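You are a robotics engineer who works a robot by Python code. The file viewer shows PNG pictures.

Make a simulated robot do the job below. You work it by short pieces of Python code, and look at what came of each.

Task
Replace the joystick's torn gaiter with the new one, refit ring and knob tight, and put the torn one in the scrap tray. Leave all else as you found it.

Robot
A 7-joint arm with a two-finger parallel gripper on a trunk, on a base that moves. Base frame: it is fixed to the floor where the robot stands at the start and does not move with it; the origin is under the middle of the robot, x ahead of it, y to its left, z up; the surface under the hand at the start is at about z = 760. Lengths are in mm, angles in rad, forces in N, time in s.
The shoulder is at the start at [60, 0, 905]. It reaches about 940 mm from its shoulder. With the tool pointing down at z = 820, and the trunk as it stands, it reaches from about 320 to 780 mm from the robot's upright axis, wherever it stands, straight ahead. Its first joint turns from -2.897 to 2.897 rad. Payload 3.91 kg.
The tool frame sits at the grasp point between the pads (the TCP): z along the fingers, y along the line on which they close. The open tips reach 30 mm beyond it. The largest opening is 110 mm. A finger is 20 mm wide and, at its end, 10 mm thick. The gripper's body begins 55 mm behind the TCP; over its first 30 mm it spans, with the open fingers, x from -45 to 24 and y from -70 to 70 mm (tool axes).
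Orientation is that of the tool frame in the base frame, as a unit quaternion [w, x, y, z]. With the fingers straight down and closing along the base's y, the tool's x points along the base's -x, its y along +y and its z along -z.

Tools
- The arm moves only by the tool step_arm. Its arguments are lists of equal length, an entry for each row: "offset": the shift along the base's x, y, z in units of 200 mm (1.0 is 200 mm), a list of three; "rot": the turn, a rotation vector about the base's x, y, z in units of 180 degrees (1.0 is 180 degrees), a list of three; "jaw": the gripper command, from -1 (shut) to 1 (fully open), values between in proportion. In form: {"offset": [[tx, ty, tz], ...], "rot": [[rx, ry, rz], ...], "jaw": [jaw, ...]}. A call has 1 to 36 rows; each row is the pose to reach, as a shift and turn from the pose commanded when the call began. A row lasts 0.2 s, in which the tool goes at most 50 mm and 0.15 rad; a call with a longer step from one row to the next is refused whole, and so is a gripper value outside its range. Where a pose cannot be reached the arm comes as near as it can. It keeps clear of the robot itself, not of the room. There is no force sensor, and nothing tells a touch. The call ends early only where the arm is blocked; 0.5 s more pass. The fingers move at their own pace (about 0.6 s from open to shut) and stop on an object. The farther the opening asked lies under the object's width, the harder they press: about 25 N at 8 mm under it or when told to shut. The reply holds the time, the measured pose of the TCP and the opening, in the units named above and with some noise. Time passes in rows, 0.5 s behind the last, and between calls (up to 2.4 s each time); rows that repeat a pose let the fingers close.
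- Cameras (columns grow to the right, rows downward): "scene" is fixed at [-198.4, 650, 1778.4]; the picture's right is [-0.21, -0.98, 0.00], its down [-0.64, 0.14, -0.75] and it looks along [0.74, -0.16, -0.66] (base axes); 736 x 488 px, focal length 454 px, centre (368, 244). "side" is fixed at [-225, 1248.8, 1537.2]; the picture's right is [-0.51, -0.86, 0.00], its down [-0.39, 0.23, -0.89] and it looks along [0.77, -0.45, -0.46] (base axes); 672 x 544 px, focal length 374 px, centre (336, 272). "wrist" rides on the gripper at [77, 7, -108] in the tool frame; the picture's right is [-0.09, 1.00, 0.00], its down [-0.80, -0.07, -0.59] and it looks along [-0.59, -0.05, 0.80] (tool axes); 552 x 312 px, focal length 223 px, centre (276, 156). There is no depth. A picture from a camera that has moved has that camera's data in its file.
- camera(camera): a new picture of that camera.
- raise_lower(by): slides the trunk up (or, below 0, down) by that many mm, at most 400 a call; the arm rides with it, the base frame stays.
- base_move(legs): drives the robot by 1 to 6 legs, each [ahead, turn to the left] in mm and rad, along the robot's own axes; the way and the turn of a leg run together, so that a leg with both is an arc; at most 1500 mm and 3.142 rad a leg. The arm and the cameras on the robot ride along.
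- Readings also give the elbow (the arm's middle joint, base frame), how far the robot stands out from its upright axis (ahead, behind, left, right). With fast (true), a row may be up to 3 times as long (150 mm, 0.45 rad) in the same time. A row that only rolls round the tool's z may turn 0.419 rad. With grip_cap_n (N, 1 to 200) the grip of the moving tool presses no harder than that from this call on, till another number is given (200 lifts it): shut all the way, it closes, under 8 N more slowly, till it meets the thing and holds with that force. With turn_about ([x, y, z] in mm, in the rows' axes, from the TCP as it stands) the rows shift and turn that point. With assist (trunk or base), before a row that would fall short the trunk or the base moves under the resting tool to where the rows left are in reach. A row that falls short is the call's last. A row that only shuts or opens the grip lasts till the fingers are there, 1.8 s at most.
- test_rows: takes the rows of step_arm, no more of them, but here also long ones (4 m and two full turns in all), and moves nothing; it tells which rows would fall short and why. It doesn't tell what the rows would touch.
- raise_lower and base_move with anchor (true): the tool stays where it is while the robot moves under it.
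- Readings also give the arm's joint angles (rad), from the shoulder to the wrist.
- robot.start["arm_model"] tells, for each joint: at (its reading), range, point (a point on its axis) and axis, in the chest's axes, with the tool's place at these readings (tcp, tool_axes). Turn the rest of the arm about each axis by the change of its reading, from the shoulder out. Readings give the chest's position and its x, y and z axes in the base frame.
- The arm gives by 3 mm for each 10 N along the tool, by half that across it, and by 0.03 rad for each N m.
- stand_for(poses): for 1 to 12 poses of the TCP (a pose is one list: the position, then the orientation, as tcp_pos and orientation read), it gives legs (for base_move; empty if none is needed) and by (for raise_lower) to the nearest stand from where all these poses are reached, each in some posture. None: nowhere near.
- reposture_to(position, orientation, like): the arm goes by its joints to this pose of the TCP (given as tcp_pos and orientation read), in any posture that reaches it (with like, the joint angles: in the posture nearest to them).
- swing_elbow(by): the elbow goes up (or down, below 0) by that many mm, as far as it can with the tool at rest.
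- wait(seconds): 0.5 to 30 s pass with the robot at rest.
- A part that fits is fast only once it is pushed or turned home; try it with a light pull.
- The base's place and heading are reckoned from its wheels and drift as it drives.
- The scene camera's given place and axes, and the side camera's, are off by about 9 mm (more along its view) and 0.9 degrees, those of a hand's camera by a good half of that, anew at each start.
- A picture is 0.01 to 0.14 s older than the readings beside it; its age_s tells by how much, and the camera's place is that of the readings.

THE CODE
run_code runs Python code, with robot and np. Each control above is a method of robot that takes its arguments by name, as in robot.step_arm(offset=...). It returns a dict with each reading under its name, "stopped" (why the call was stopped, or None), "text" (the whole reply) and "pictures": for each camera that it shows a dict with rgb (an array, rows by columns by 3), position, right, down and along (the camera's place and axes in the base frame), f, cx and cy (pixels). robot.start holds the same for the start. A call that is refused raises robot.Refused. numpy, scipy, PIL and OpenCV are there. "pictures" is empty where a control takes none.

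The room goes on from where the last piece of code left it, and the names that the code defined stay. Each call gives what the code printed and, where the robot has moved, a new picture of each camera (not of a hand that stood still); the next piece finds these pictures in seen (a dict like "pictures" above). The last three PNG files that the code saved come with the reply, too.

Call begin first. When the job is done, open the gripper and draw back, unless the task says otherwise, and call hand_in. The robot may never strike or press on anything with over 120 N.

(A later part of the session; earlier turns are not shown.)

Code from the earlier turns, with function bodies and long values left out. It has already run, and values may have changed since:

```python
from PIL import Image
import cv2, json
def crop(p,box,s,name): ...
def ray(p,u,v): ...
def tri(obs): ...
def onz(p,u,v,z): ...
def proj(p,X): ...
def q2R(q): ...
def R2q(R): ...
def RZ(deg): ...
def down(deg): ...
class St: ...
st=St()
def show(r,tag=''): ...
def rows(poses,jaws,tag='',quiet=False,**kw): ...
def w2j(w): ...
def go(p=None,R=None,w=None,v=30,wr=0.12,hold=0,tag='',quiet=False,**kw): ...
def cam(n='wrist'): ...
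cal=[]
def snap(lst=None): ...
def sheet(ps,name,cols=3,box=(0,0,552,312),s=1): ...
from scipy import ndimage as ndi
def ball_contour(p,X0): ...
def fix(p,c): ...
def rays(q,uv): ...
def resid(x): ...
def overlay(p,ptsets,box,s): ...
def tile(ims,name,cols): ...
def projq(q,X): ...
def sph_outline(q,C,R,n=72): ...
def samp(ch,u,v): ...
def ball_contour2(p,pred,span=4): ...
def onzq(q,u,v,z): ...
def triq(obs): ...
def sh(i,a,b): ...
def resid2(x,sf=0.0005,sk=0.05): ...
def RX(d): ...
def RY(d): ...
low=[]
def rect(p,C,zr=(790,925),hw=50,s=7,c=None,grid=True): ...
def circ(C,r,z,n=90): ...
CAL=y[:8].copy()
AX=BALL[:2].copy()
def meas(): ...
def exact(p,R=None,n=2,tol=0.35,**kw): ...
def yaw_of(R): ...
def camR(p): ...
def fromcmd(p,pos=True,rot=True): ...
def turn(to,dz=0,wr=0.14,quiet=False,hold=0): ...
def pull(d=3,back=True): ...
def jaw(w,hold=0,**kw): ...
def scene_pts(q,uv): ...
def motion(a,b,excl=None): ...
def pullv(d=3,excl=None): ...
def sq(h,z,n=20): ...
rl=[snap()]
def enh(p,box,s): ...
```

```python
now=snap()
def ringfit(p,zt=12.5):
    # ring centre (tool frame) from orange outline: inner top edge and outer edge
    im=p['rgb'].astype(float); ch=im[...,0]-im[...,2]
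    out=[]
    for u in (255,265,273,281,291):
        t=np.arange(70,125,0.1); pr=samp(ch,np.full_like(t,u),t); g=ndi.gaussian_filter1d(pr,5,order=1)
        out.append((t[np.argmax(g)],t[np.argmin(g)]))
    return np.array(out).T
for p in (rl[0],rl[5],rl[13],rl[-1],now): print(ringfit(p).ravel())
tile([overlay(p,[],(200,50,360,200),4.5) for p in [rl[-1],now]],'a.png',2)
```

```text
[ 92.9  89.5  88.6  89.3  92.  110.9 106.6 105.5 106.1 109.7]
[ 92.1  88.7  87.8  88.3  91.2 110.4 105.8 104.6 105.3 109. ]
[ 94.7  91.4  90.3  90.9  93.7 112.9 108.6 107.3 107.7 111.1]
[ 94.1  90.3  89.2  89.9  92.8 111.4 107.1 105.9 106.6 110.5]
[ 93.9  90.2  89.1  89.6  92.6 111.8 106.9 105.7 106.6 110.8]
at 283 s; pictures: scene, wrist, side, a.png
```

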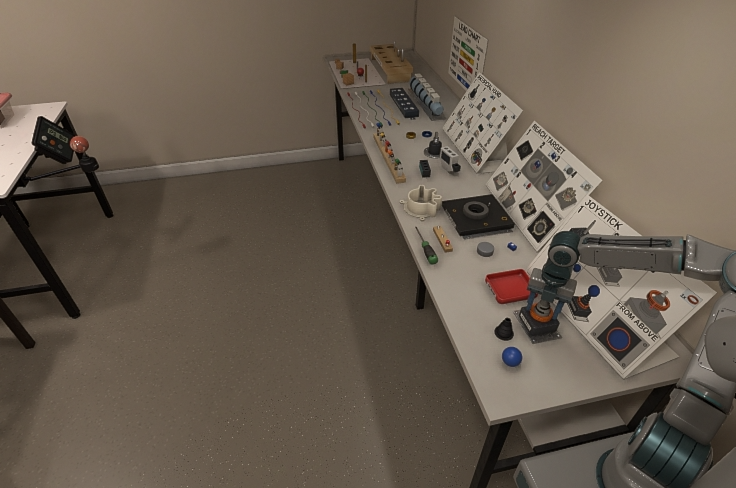

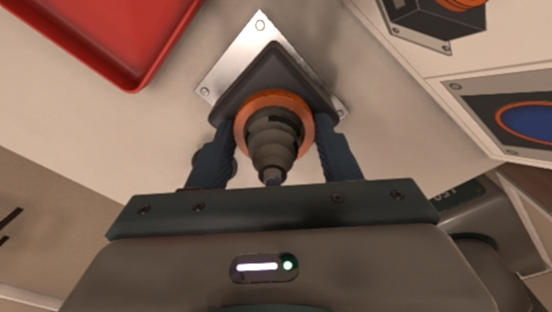

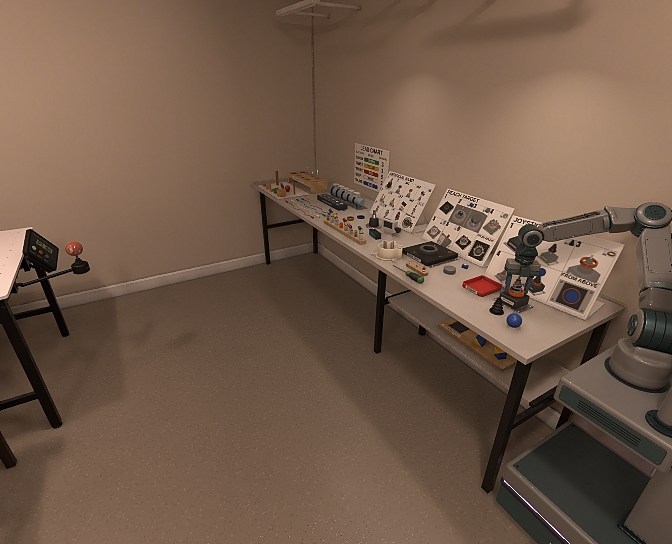

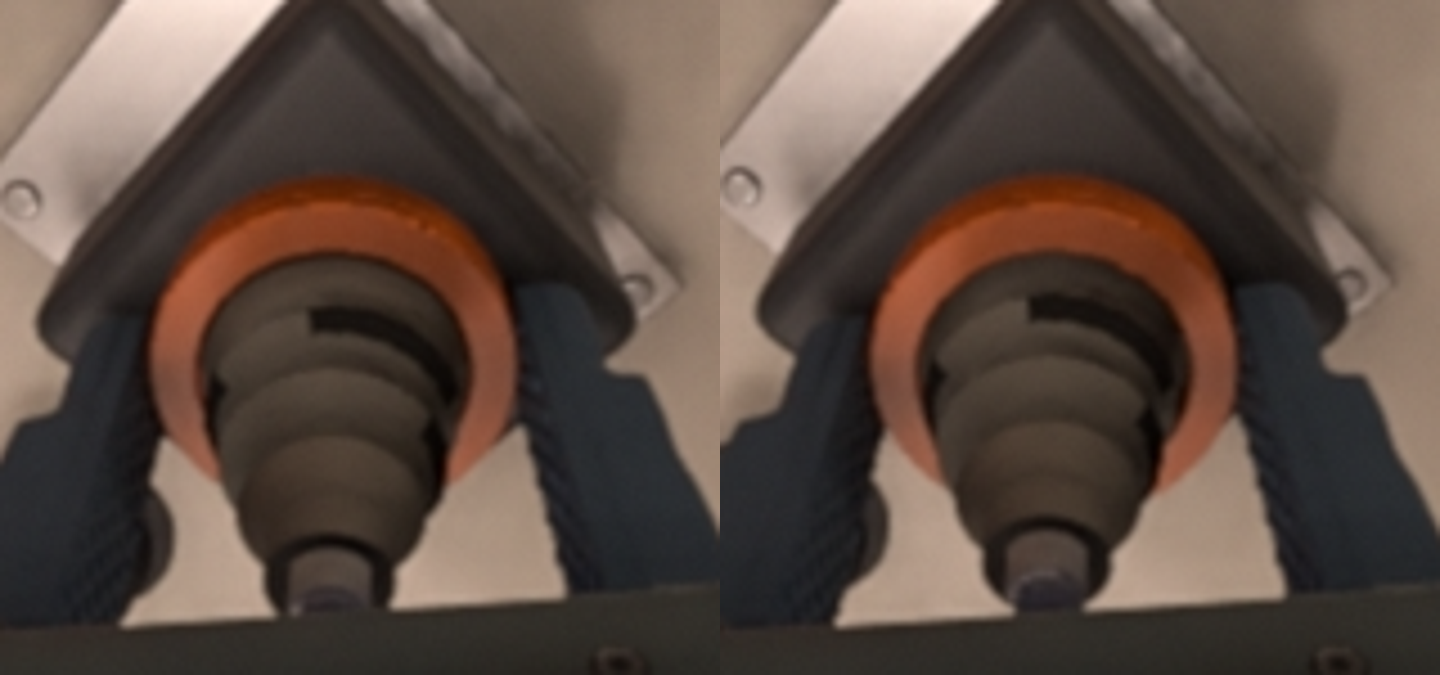

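```python
rref=[now]
for i in range(6):
    go(st.p+[0,0,3],v=1.5,quiet=True,hold=1); rref.append(snap()); m=motion(rref[-2],rref[-1]); print(st.p[2],m,st.last['grip_width'],ringfit(rref[-1])[:,2])
    if m[0][2]<1.0: break
tile([overlay(p,[],(200,50,360,200),3) for p in rref[1:]],'a.png',3)
```

```text
846.6388888888895 (array([ 0.22, -0.1 ,  3.31]), array([-0.07, -0.02, -0.  ]), 68, 0.1) 58.8 [ 89.  105.9]
849.6388888888895 (array([ 0.01, -0.07,  3.29]), array([ 0.05, -0.01, -0.02]), 91, 0.1) 58.8 [ 88.9 106. ]
852.6388888888895 (array([ 0.11, -0.02,  3.35]), array([ 0.04, -0.  , -0.02]), 94, 0.13) 58.8 [ 88.8 106. ]
855.6388888888895 (array([-0.09, -0.13,  2.28]), array([ 0.09, -0.05, -0.03]), 85, 0.11) 58.8 [ 88.9 106.2]
858.6388888888895 (array([0.2 , 0.06, 3.02]), array([ 0.02,  0.06, -0.02]), 90, 0.13) 58.8 [ 88.7 106.1]
861.6388888888895 (array([0.12, 0.06, 3.31]), array([-0.  , -0.03, -0.  ]), 72, 0.08) 58.8 [ 88.9 106.2]
at 290 s; pictures: scene, wrist, side, a.png
```

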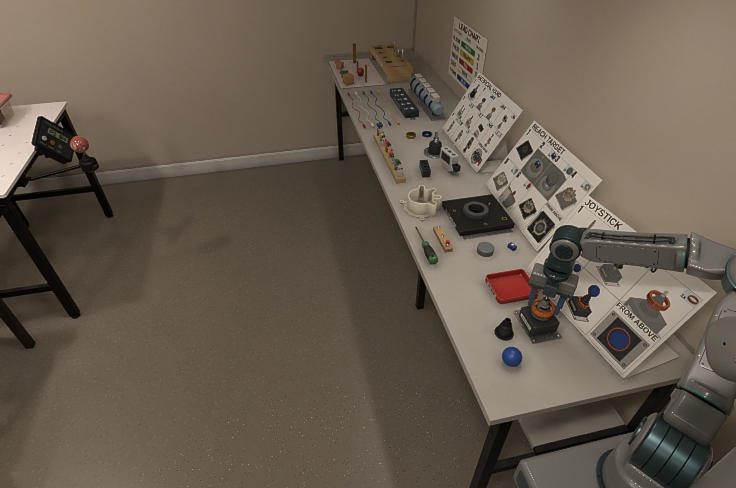

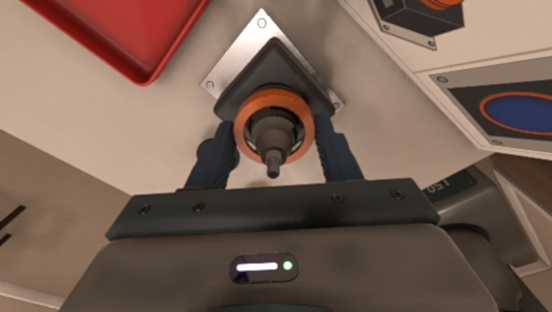

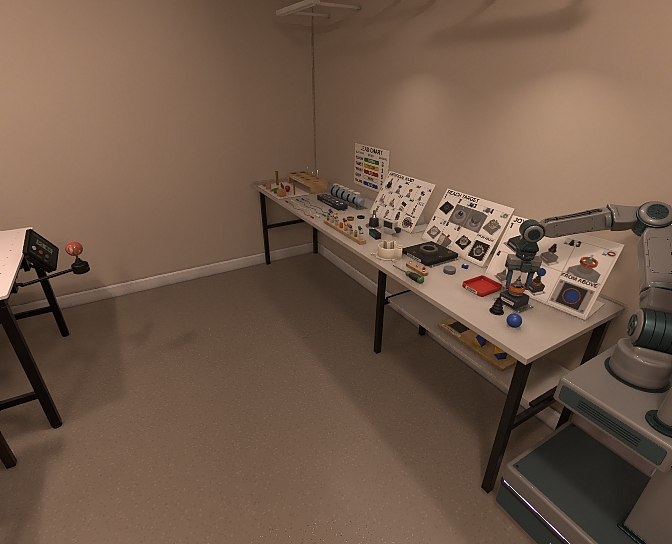

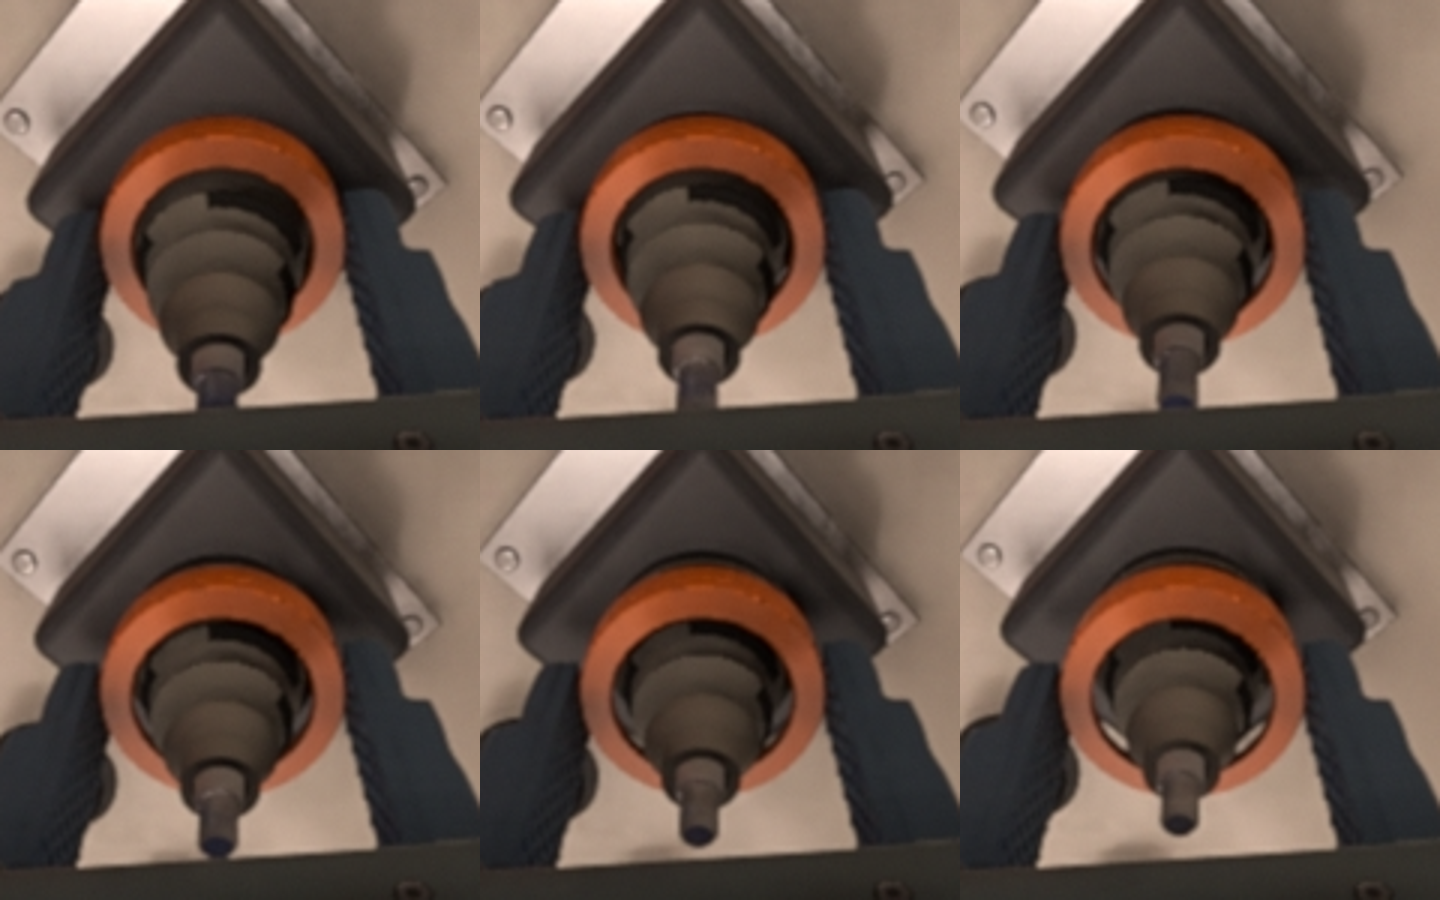

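```python
go([501,0.5,945],v=10,quiet=True); rhold=snap()
turn(20,wr=0.14)
go([590,160,945],quiet=True); go([590,160,830],quiet=True); go([590,160,803],v=8,hold=1)
def touchdown(n=8,step=2):
    zs=[st.last['tcp_pos'][2]]
    for i in range(n):
        go(st.p+[0,0,-step],v=1,quiet=True,hold=1); r=st.last; zs.append(r['tcp_pos'][2]); print(round(st.p[2],1),r['tcp_pos'],round(r['tcp_pos'][2]-st.p[2],1),r['grip_width'])
        if r['tcp_pos'][2]-st.p[2]>1.0 and abs(zs[-1]-zs[-2])<0.4: return True
    return False
touchdown()
p=snap(); tile([overlay(x_,[],(180,40,380,200),3.5) for x_ in (rhold,p)],'a.png',2)
```

```text
yaw 20 cmdz 945.0 tcp [500.4, 0.1, 945.9] dz 0.9 rerr [-0.11 -0.02 -0.19] w 58.8 j7 0.019
 t 300.2 tcp [590.3, 159.8, 801.8] err [ 0.3 -0.2 -1.2] rerr(deg) [-0.13  0.09 -0.08] w 58.8 j [ 0.28  0.81  0.89  1.6  -0.7   1.07  0.45]  
801.0 [589.9, 159.2, 800.2] -0.8 58.8
799.0 [590.1, 159.9, 798.0] -1.0 58.8
797.0 [590.5, 159.2, 796.6] -0.4 58.8
795.0 [589.9, 160.4, 795.5] 0.5 58.8
793.0 [588.8, 158.6, 794.1] 1.1 58.8
791.0 [588.8, 158.6, 794.1] 3.1 58.8
at 306 s; pictures: scene, wrist, side, a.png
```

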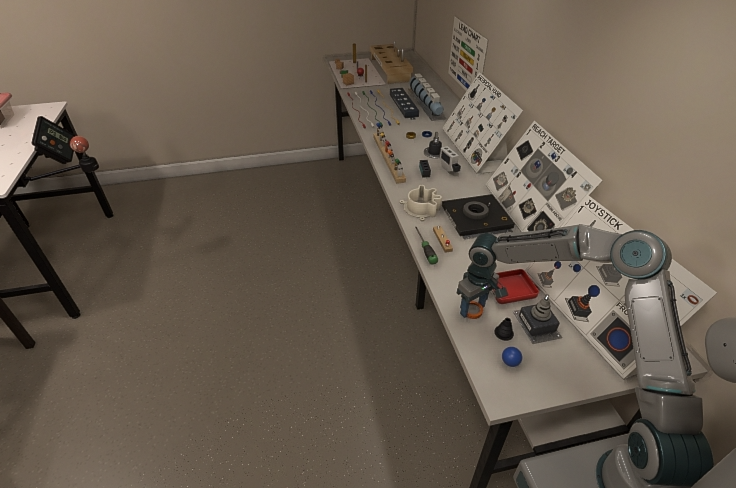

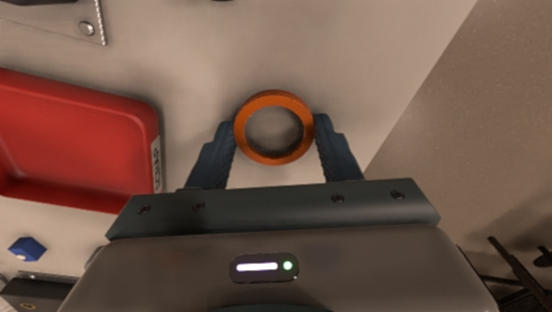

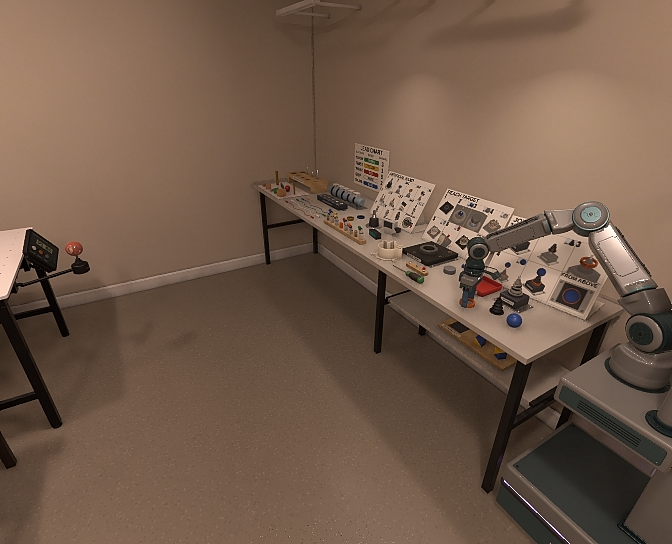

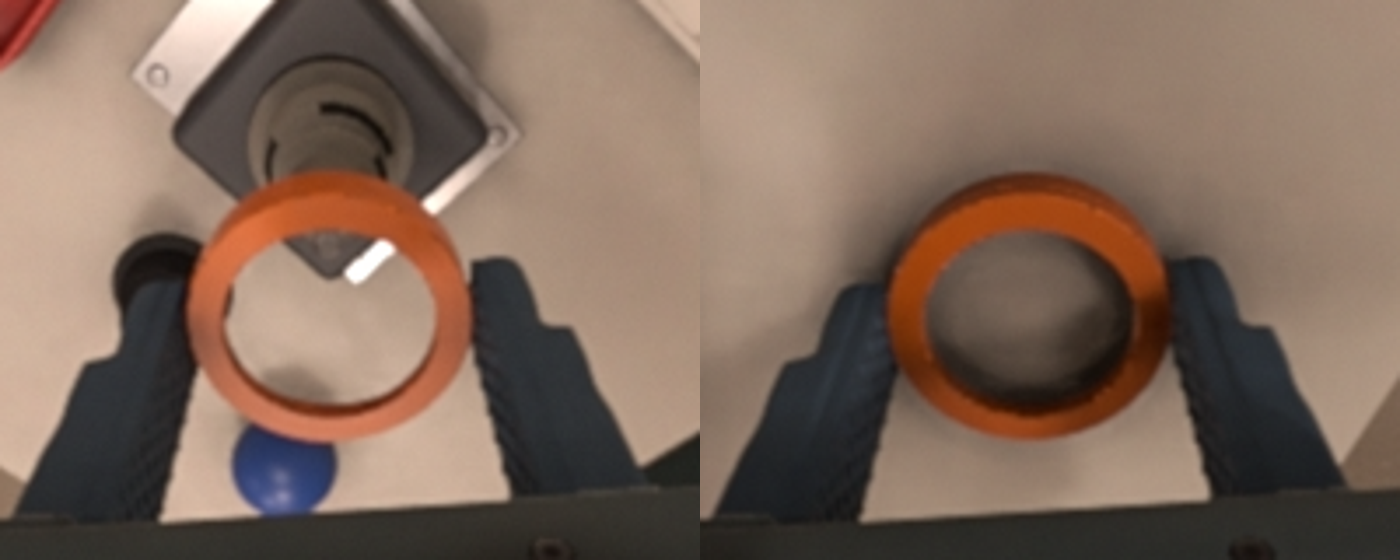

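```python
go([590,160,794.5],quiet=True); RP=st.p.copy()
jaw(65,2); jaw(78,2); rdown=snap()
go([590,160,850],v=12,quiet=True); rup=snap()
go([560,150,980],quiet=True); jaw(110)
go([501,90,1000],RX(-60)*down(-90),quiet=True)
go([501,65,895],v=20)
p=snap(low)
rect(p,AX,zr=(785,895),hw=45,s=8).save('a.png')
tile([overlay(x_,[],(180,40,380,200),3) for x_ in (rdown,rup)],'b.png',2)
```

```text
t 318.1 tcp [501.6, 63.6, 894.9] err [ 0.6 -1.4 -0.1] rerr(deg) [-0.16 -0.07  0.04] w 109.6 j [-0.15  0.58  0.46  1.81 -1.01  1.69  2.58]
at 319 s; pictures: scene, wrist, side, a.png, b.png
```

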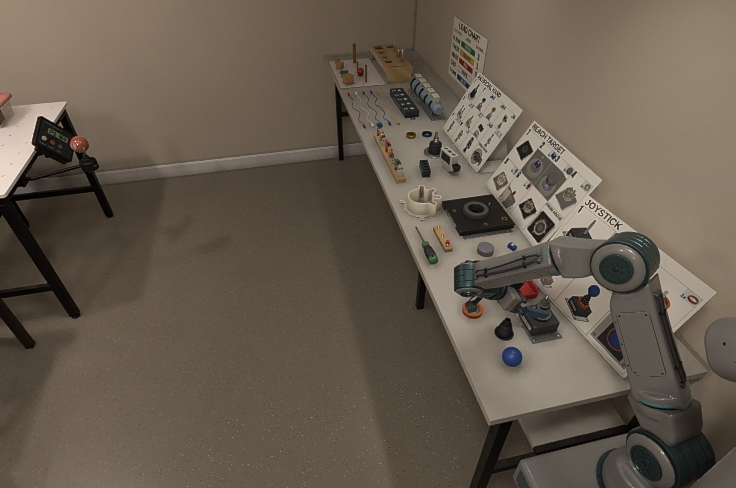

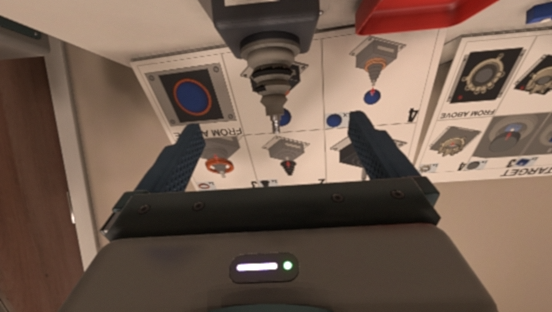

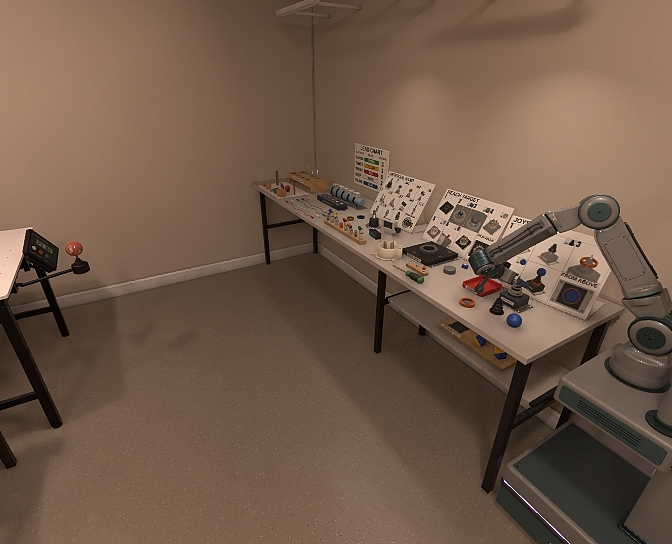

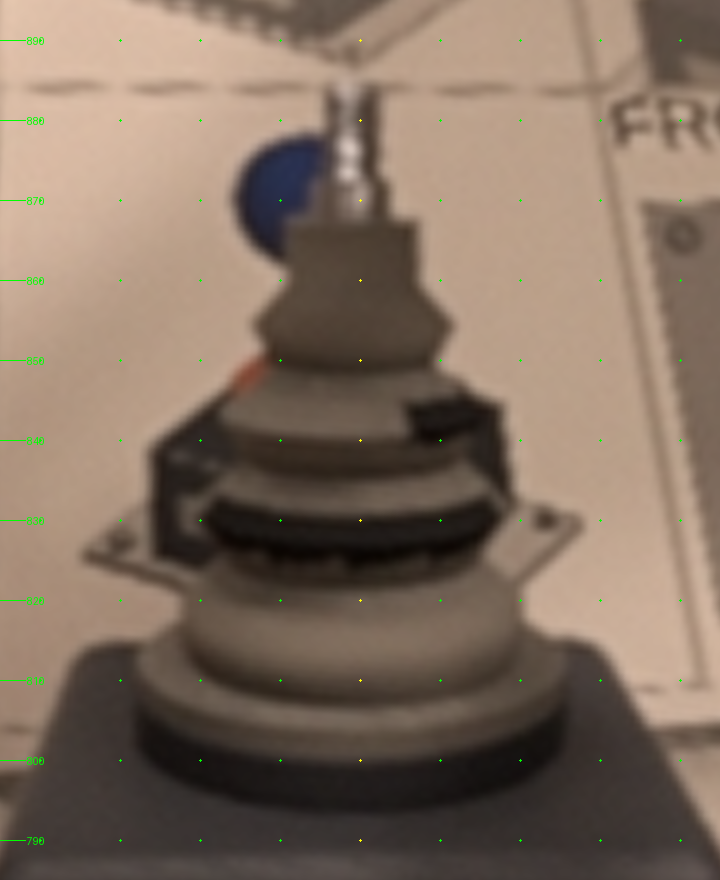

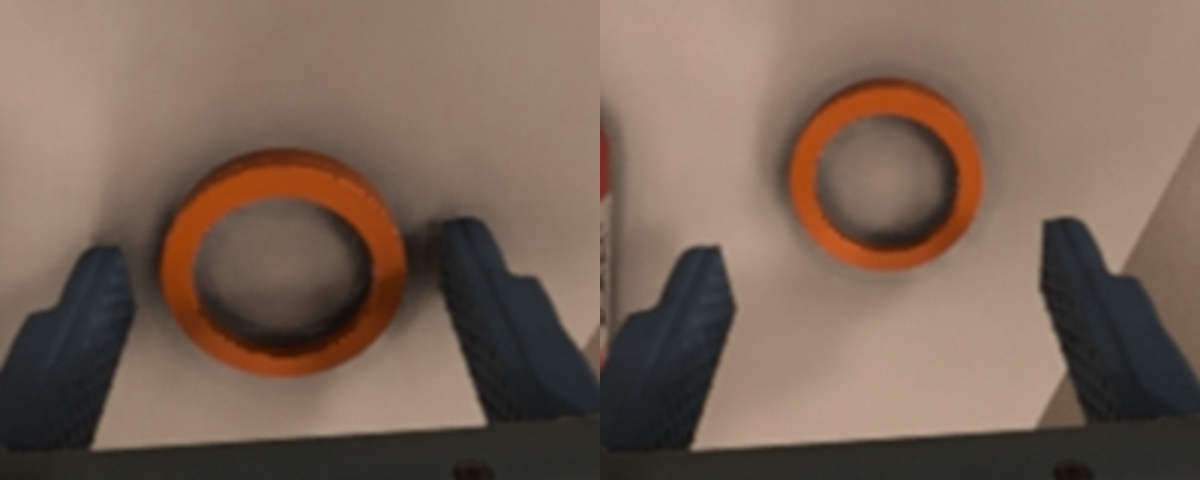

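```python
go([501,90,1000],quiet=True)
go([501,0.5,965],down(0),w=40,quiet=True); st.yaw=0.
go([501,0.5,915],v=15,quiet=True); go([501,0.5,891],v=6,hold=1); g0=snap()
jaw(22,1); jaw(0,1); show(st.last); gref=[snap()]
for i in range(5):
    go(st.p+[0,0,3],v=1.5,quiet=True,hold=1); gref.append(snap()); m=motion(gref[-2],gref[-1],excl=(230,70,320,172)); print(st.p[2],m,st.last['grip_width'])
    if m[0][2]<1.0: break
tile([overlay(p,[],(210,50,340,180),3.6) for p in [g0]+gref[:5]],'a.png',3)
```

```text
t 325.8 tcp [499.7, 0.7, 891.2] err [-1.3  0.2  0.2] rerr(deg) [-0.    0.11 -0.11] w 40.2 j [ 0.53  0.3   0.62  1.92 -0.21  0.98  0.2 ]  
 t 327.9 tcp [499.8, 0.7, 891.2] err [-1.2  0.2  0.2] rerr(deg) [-0.   -0.   -0.11] w 15.3 j [ 0.53  0.3   0.62  1.92 -0.21  0.98  0.2 ]  
894.0 (array([-0.01, -0.67,  2.72]), array([ 0.06,  0.08, -0.03]), 173, 0.12) 15.3
897.0 (array([0.33, 0.57, 2.93]), array([-0.01, -0.06,  0.  ]), 187, 0.1) 15.3
900.0 (array([ 0.06, -0.03,  3.11]), array([ 0.05,  0.03, -0.01]), 173, 0.11) 15.3
903.0 (array([-0.26, -0.98,  2.75]), array([ 0.02, -0.  , -0.  ]), 180, 0.09) 15.3
906.0 (array([0.12, 0.01, 3.21]), array([ 0.07,  0.04, -0.02]), 153, 0.13) 15.3
at 335 s; pictures: scene, wrist, side, a.png
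```

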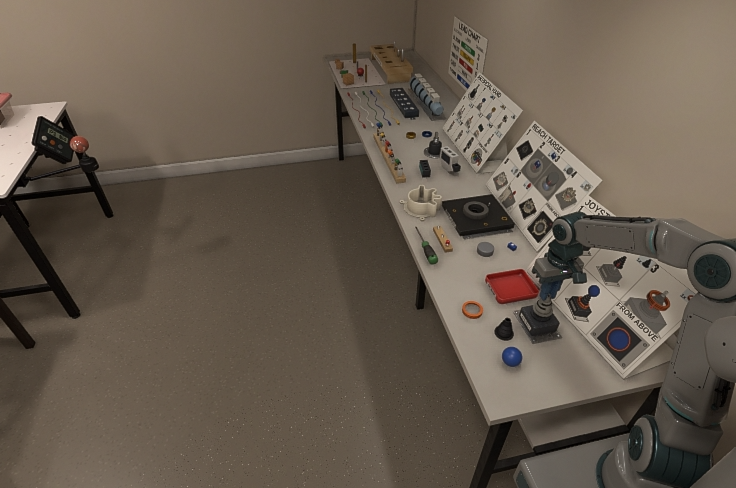

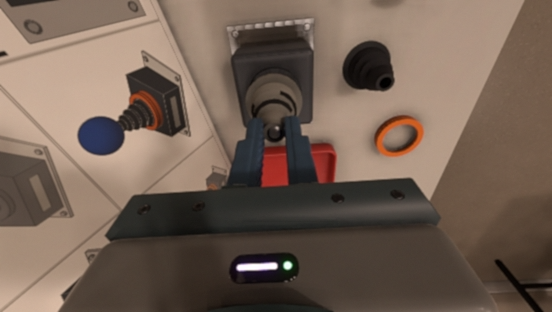

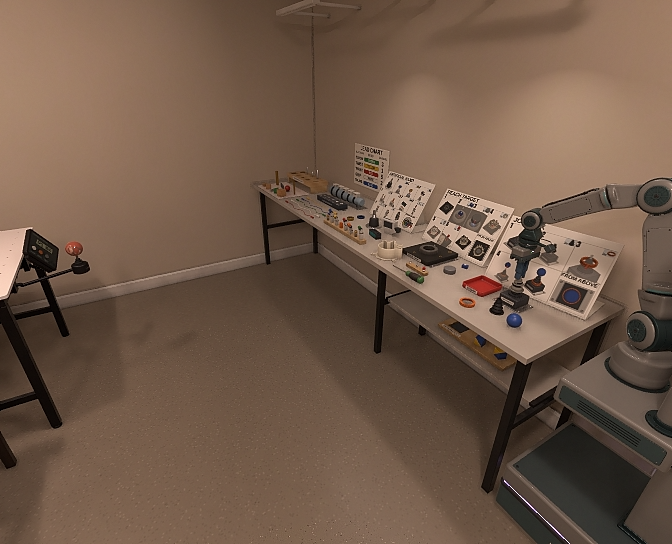

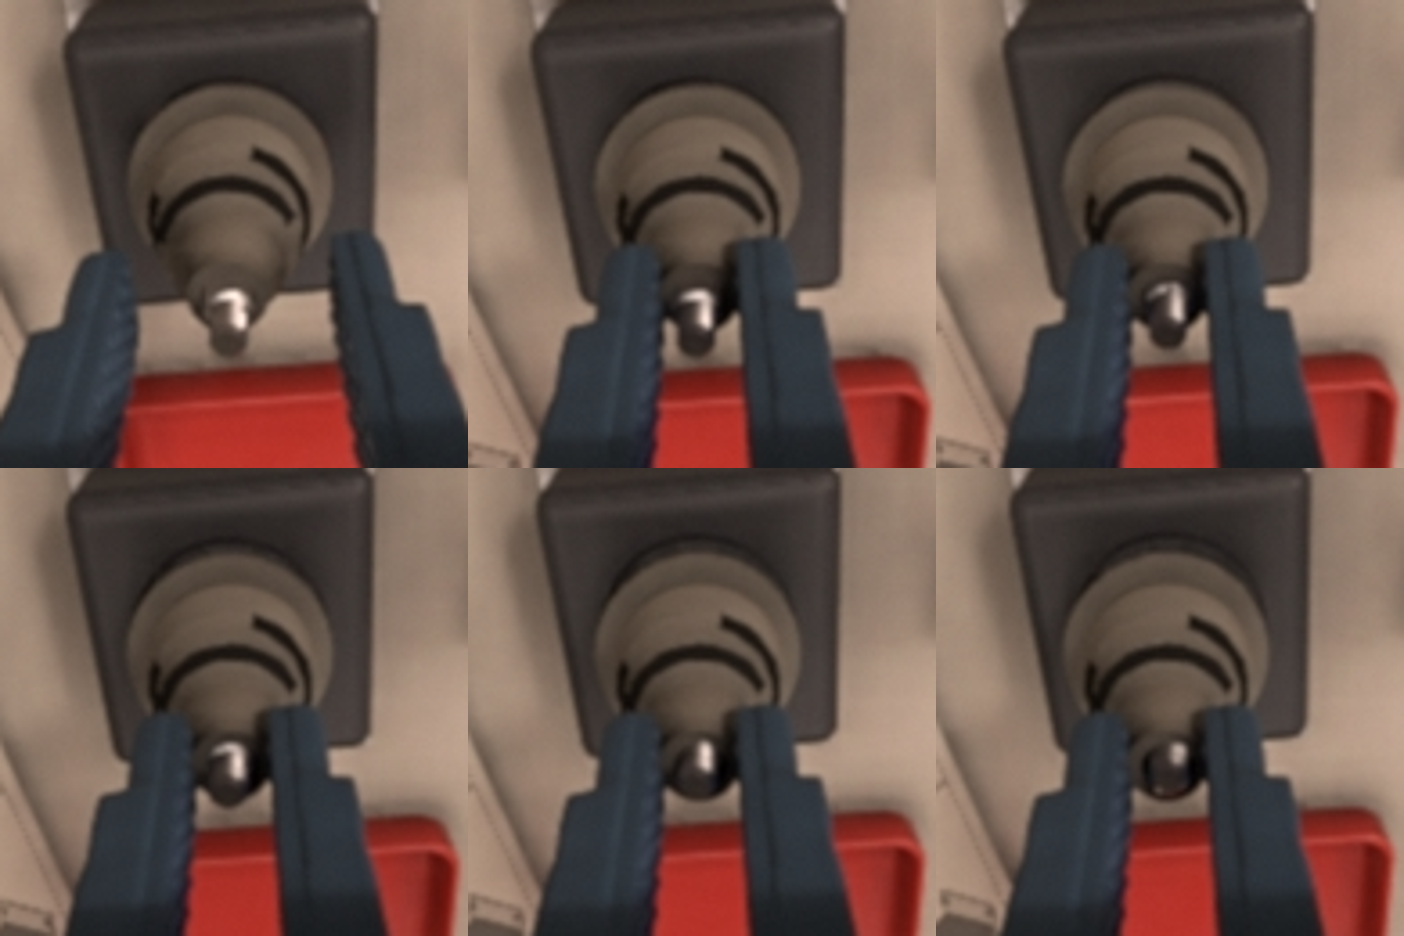

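```python
go([501,0.5,930],v=4,quiet=True); go([501,0.5,990],v=8,quiet=True); ghold=snap()
q=fix(cal[0],CAL)
cs=[onzq(q,100+a/4,b/4,780) for a,b in [(975,55),(1385,15),(1262,440),(950,470)]]; print(np.array(cs)); TC=np.mean(cs,0); print(TC)
go([TC[0],TC[1],990],quiet=True); go([TC[0],TC[1],900],quiet=True); p=snap()
tile([overlay(x_,[],(160,0,400,200),3) for x_ in (ghold,p)],'a.png',2)
```

```text
[[589.59  75.45 780.  ]
 [703.25  75.01 780.  ]
 [705.8  -54.08 780.  ]
 [592.71 -55.7  780.  ]]
[647.84  10.17 780.  ]
at 342 s; pictures: scene, wrist, side, a.png
```

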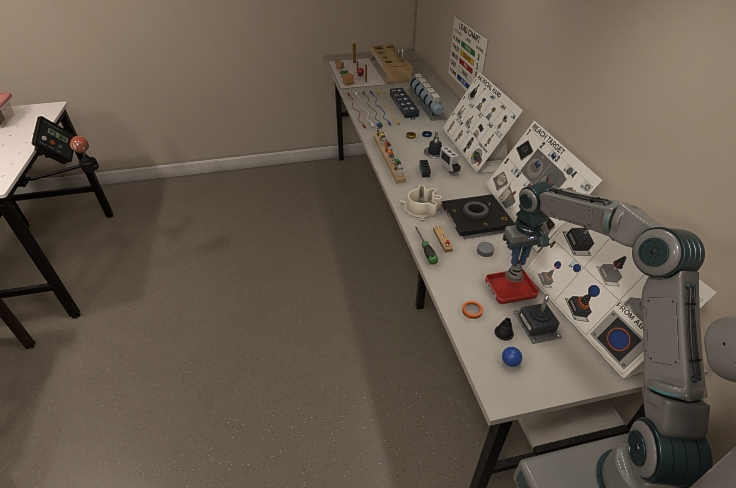

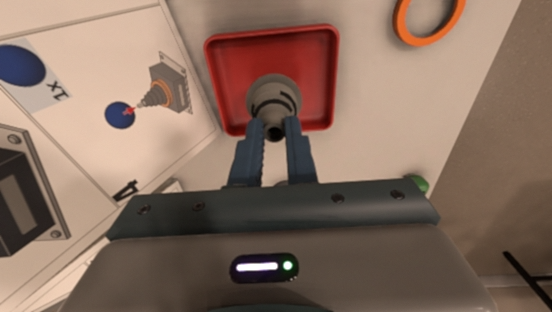

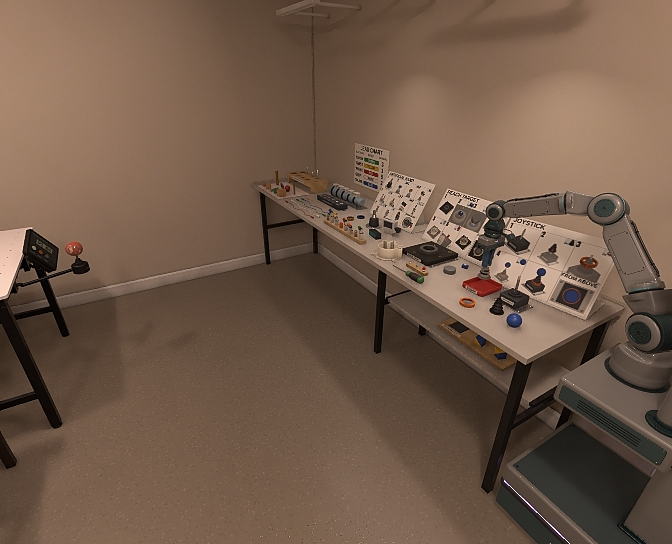

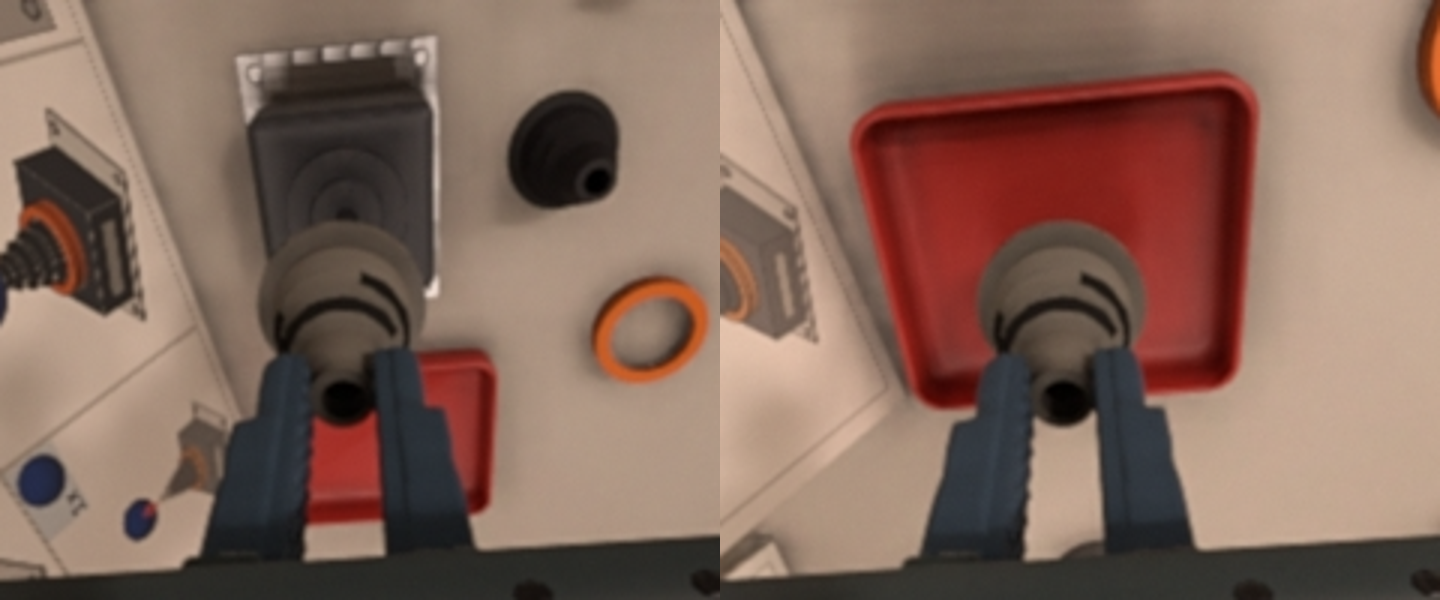

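```python
go([TC[0],TC[1],853],v=8,hold=1); touchdown()
go(st.p+[0,0,2.5],quiet=True)
jaw(24,2); jaw(45,1)
go(st.p+[0,0,60],v=12,quiet=True); p1=snap()
go([TC[0],TC[1],960],quiet=True); go([495,105,960],quiet=True)
nv=[]
go([495,105,880],quiet=True); snap(nv)
for t in (-90,-150,-45,0):
    turn(t,wr=0.3,quiet=True); snap(nv)
tile([overlay(x_,[],(210,50,340,180),3.6) for x_ in [p1]+nv],'a.png',3)
```

```text
t 343.4 tcp [646.5, 8.5, 851.3] err [-1.34 -1.67 -1.7 ] rerr(deg) [-0.    0.11 -0.11] w 15.3 j [ 0.34  0.71  0.57  1.4  -0.4   1.14  0.29]  
851.0 [649.5, 9.7, 848.3] -2.7 15.3
849.0 [648.4, 9.9, 847.0] -2.0 15.3
847.0 [647.4, 8.4, 847.1] 0.1 15.3
845.0 [646.0, 10.6, 844.7] -0.3 15.3
843.0 [646.0, 10.4, 844.5] 1.5 15.3
at 363 s; pictures: scene, wrist, side, a.png
```

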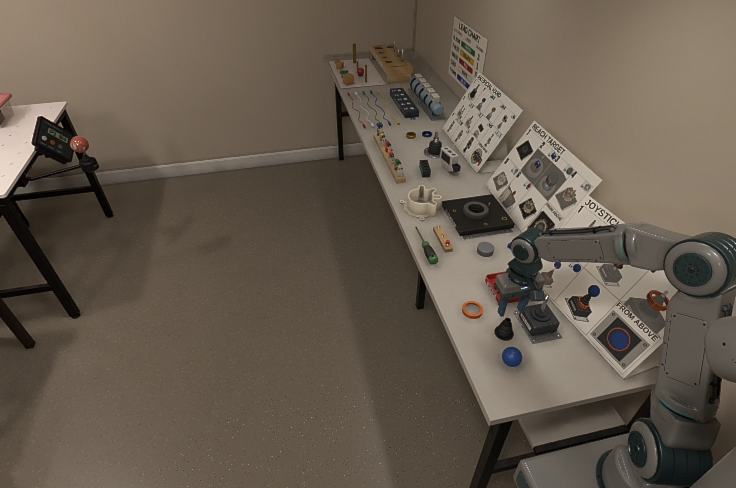

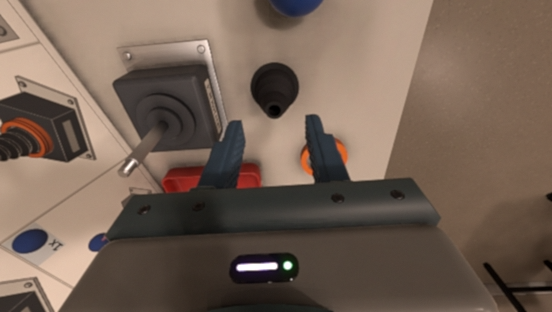

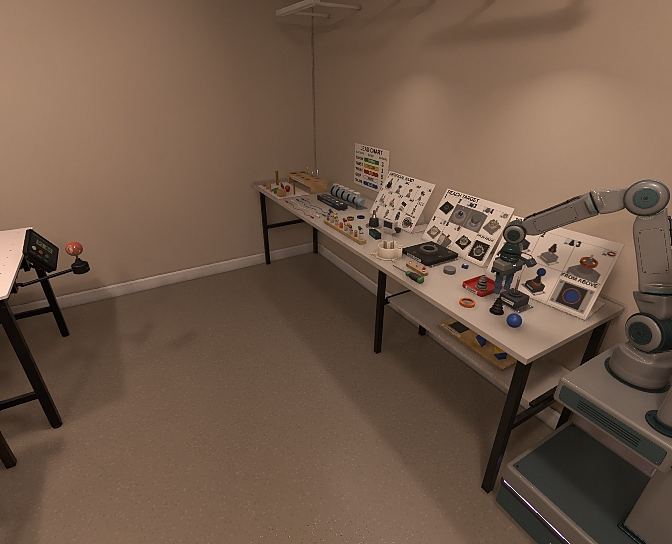

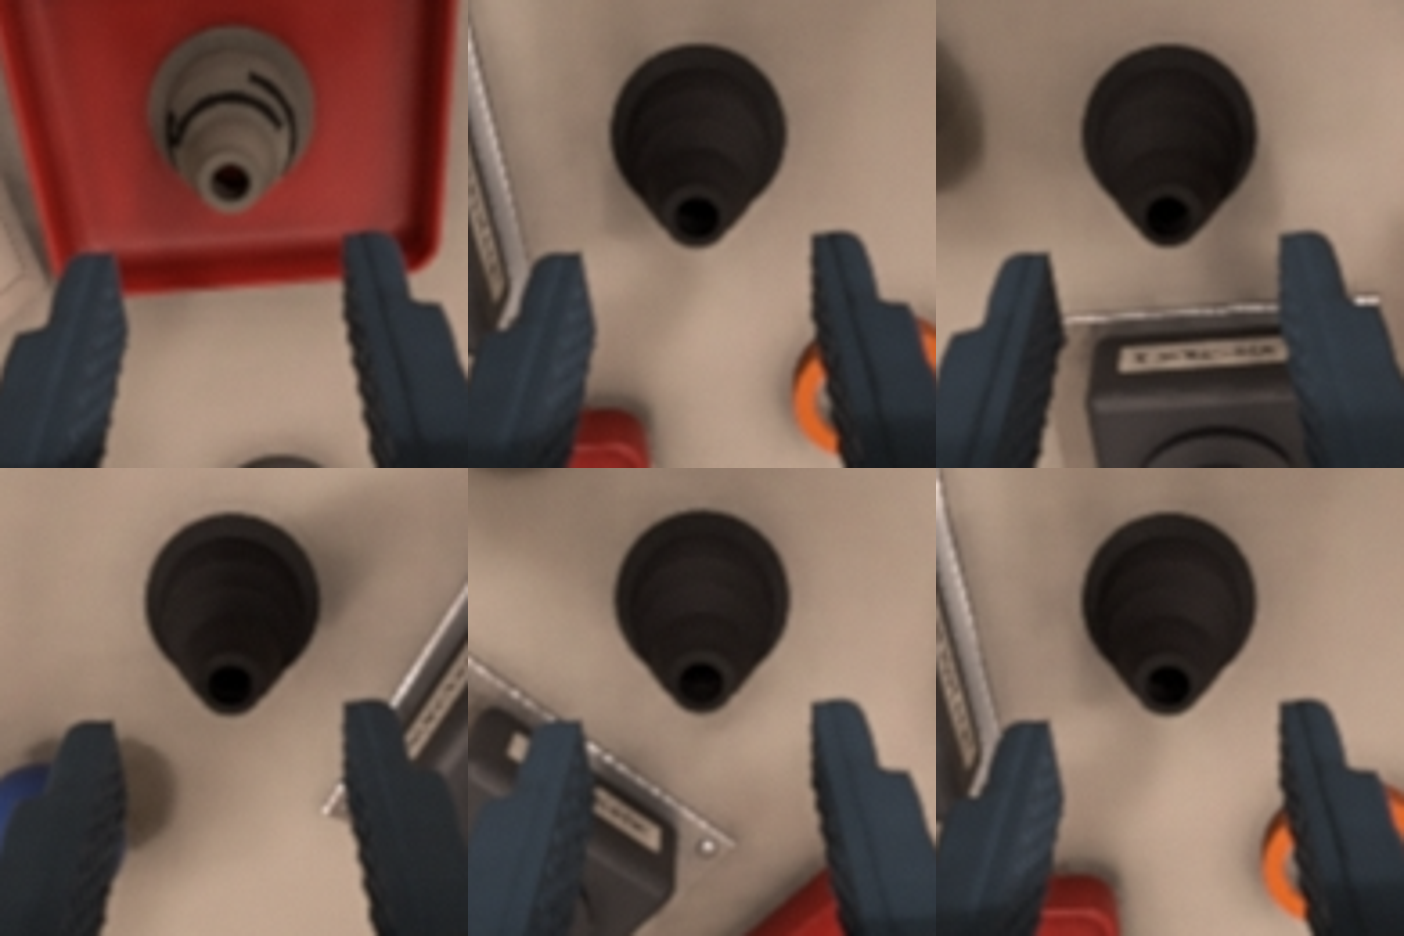

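```python
go([495,105,860],w=40,v=10,quiet=True); go([495,105,842],v=5,hold=1); n0=snap()
jaw(22,1); jaw(0,1); show(st.last); n1=snap()
go([495,105,860],v=4,quiet=True); go([495,105,990],v=20,quiet=True); n2=snap()
tile([overlay(x_,[],(230,60,320,160),5) for x_ in [g0,gref[0],ghold,n0,n1,n2]],'a.png',3)
```

```text
t 364.8 tcp [494.2, 105.1, 839.4] err [-0.8  0.1 -2.6] rerr(deg) [ 0.   -0.11  0.  ] w 40.1 j [ 0.29  0.4   0.63  1.97 -0.3   0.87  0.51]  
 t 366.8 tcp [494.2, 105.3, 839.7] err [-0.8  0.3 -2.3] rerr(deg) [ 0.   -0.11  0.  ] w 15.7 j [ 0.29  0.4   0.63  1.97 -0.3   0.87  0.51]
at 371 s; pictures: scene, wrist, side, a.png
```

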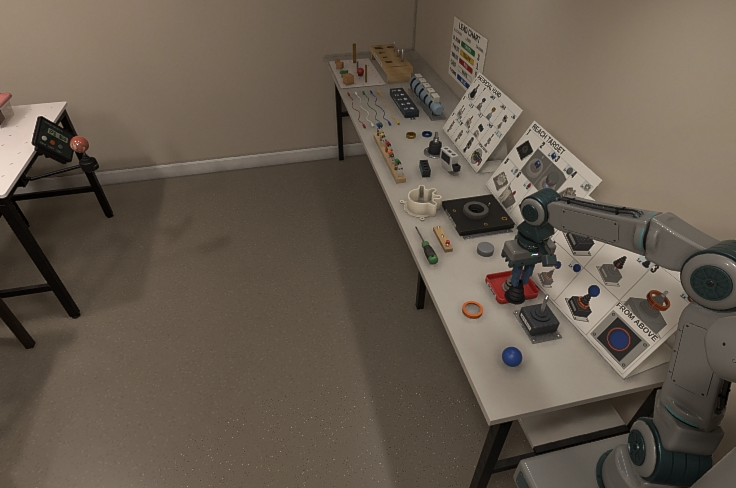

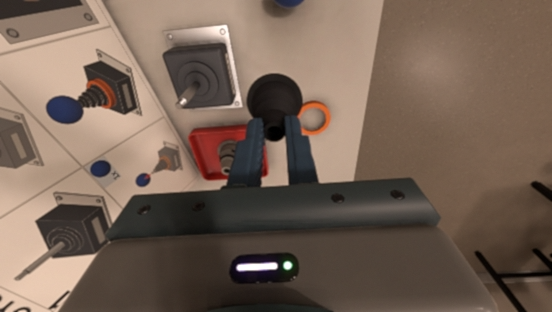

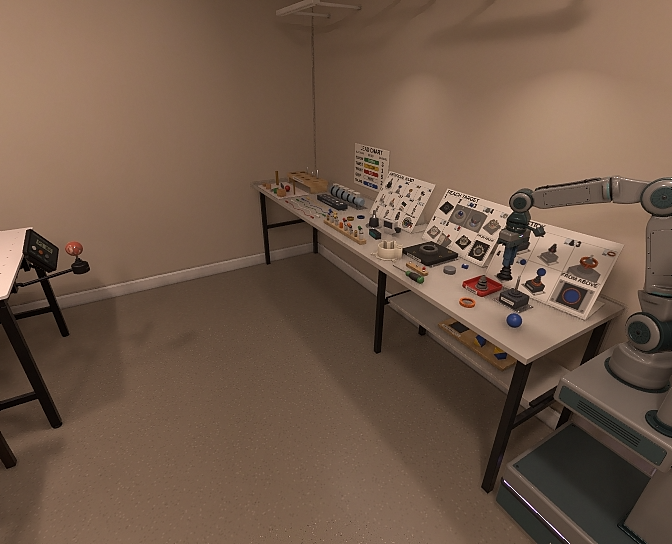

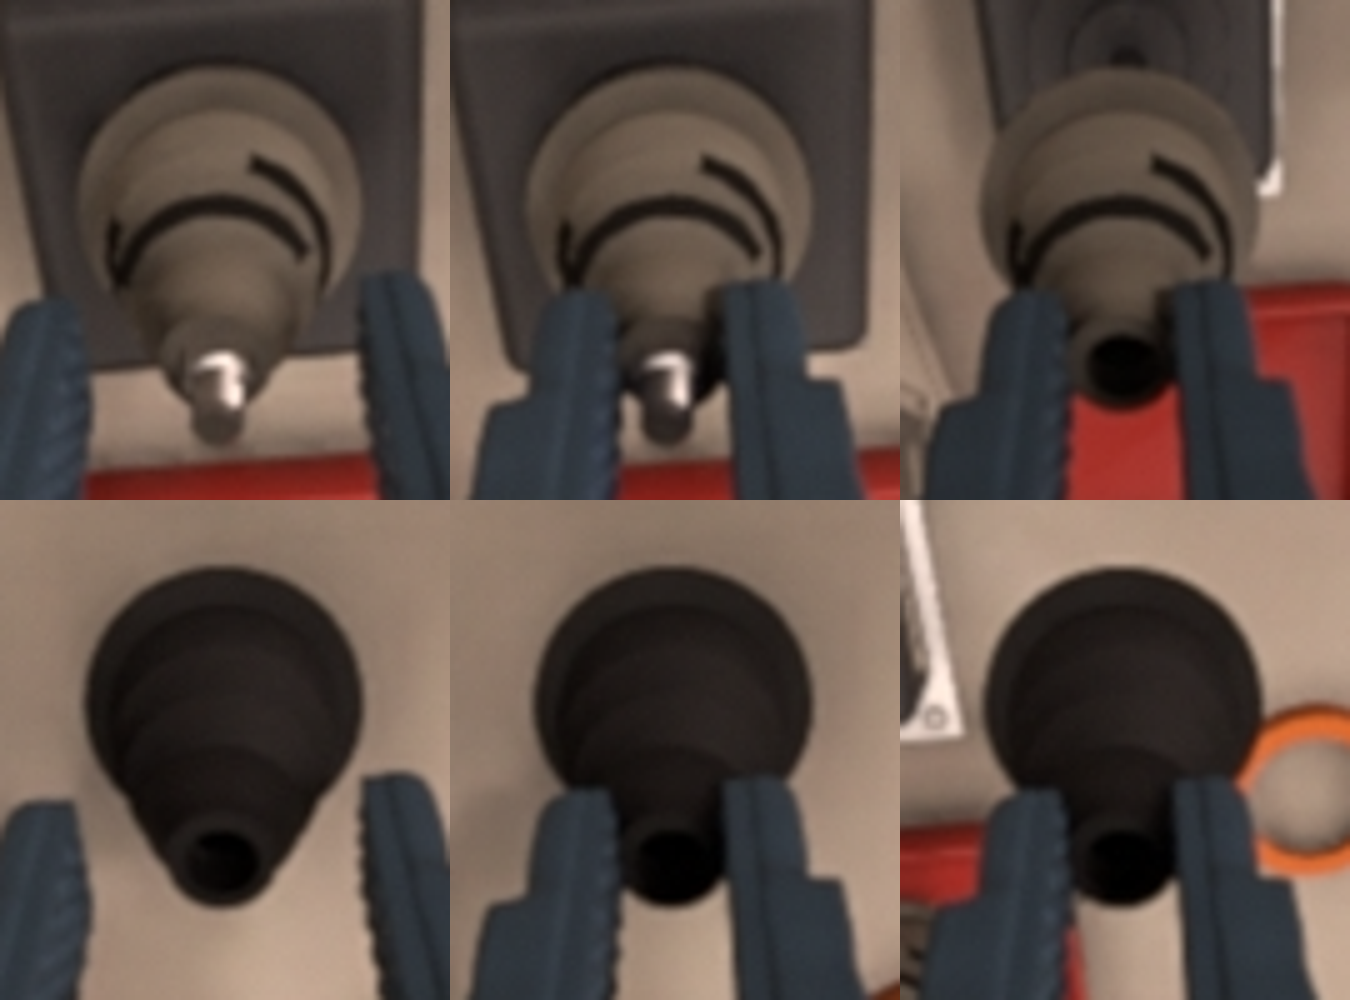

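```python
go([501,0.5,990],v=20,quiet=True); go([501,0.5,965],v=8,hold=1)
for z in (950,935,925,918,912,906):
    r=go([501,0.5,z],v=3,hold=1)
    if r['tcp_pos'][2]-z>2.5: break
a=snap(); EX=(230,60,320,172); print(motion(gref[5],a,EX))
tile([overlay(x_,[],(230,60,320,160),5) for x_ in [gref[5],a]],'a.png',2)
```

```text
t 373.9 tcp [499.5, -0.2, 964.8] err [-1.5 -0.7 -0.2] rerr(deg) [ 0.   -0.11  0.  ] w 15.7 j [ 0.53  0.21  0.61  1.8  -0.13  1.17  0.12]  
 t 375.3 tcp [499.6, -0.2, 948.4] err [-1.4 -0.7 -1.6] rerr(deg) [ 0.   -0.11  0.  ] w 15.7 j [ 0.52  0.22  0.61  1.83 -0.14  1.13  0.13]  
 t 376.5 tcp [499.9, -1.2, 934.5] err [-1.1 -1.7 -0.5] rerr(deg) [ 0.   -0.11  0.  ] w 15.7 j [ 0.56  0.24  0.65  1.86 -0.16  1.09  0.15]  
 t 377.9 tcp [500.8, -0.5, 925.6] err [-0.2 -1.   0.6] rerr(deg) [ 0.   -0.11  0.  ] w 15.7 j [ 0.55  0.26  0.64  1.87 -0.17  1.07  0.16]  
 t 378.8 tcp [502.0, -0.2, 917.5] err [ 1.  -0.7 -0.5] rerr(deg) [ 0.   -0.11  0.  ] w 15.7 j [ 0.55  0.27  0.64  1.88 -0.18  1.05  0.17]  
 t 379.5 tcp [499.6, 0.8, 910.1] err [-1.4  0.3 -1.9] rerr(deg) [ 0.   -0.11  0.  ] w 15.7 j [ 0.54  0.27  0.64  1.9  -0.19  1.03  0.17]  
 t 380.2 tcp [500.9, 1.2, 905.0] err [-0.1  0.7 -1. ] rerr(deg) [-0.11 -0.11  0.  ] w 15.7 j [ 0.54  0.28  0.63  1.91 -0.19  1.02  0.18]  
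(array([-0.74,  0.67, -0.17]), array([-0.1 , -0.3 ,  0.17]), 137, 0.16)
at 381 s; pictures: scene, wrist, side, a.png
```

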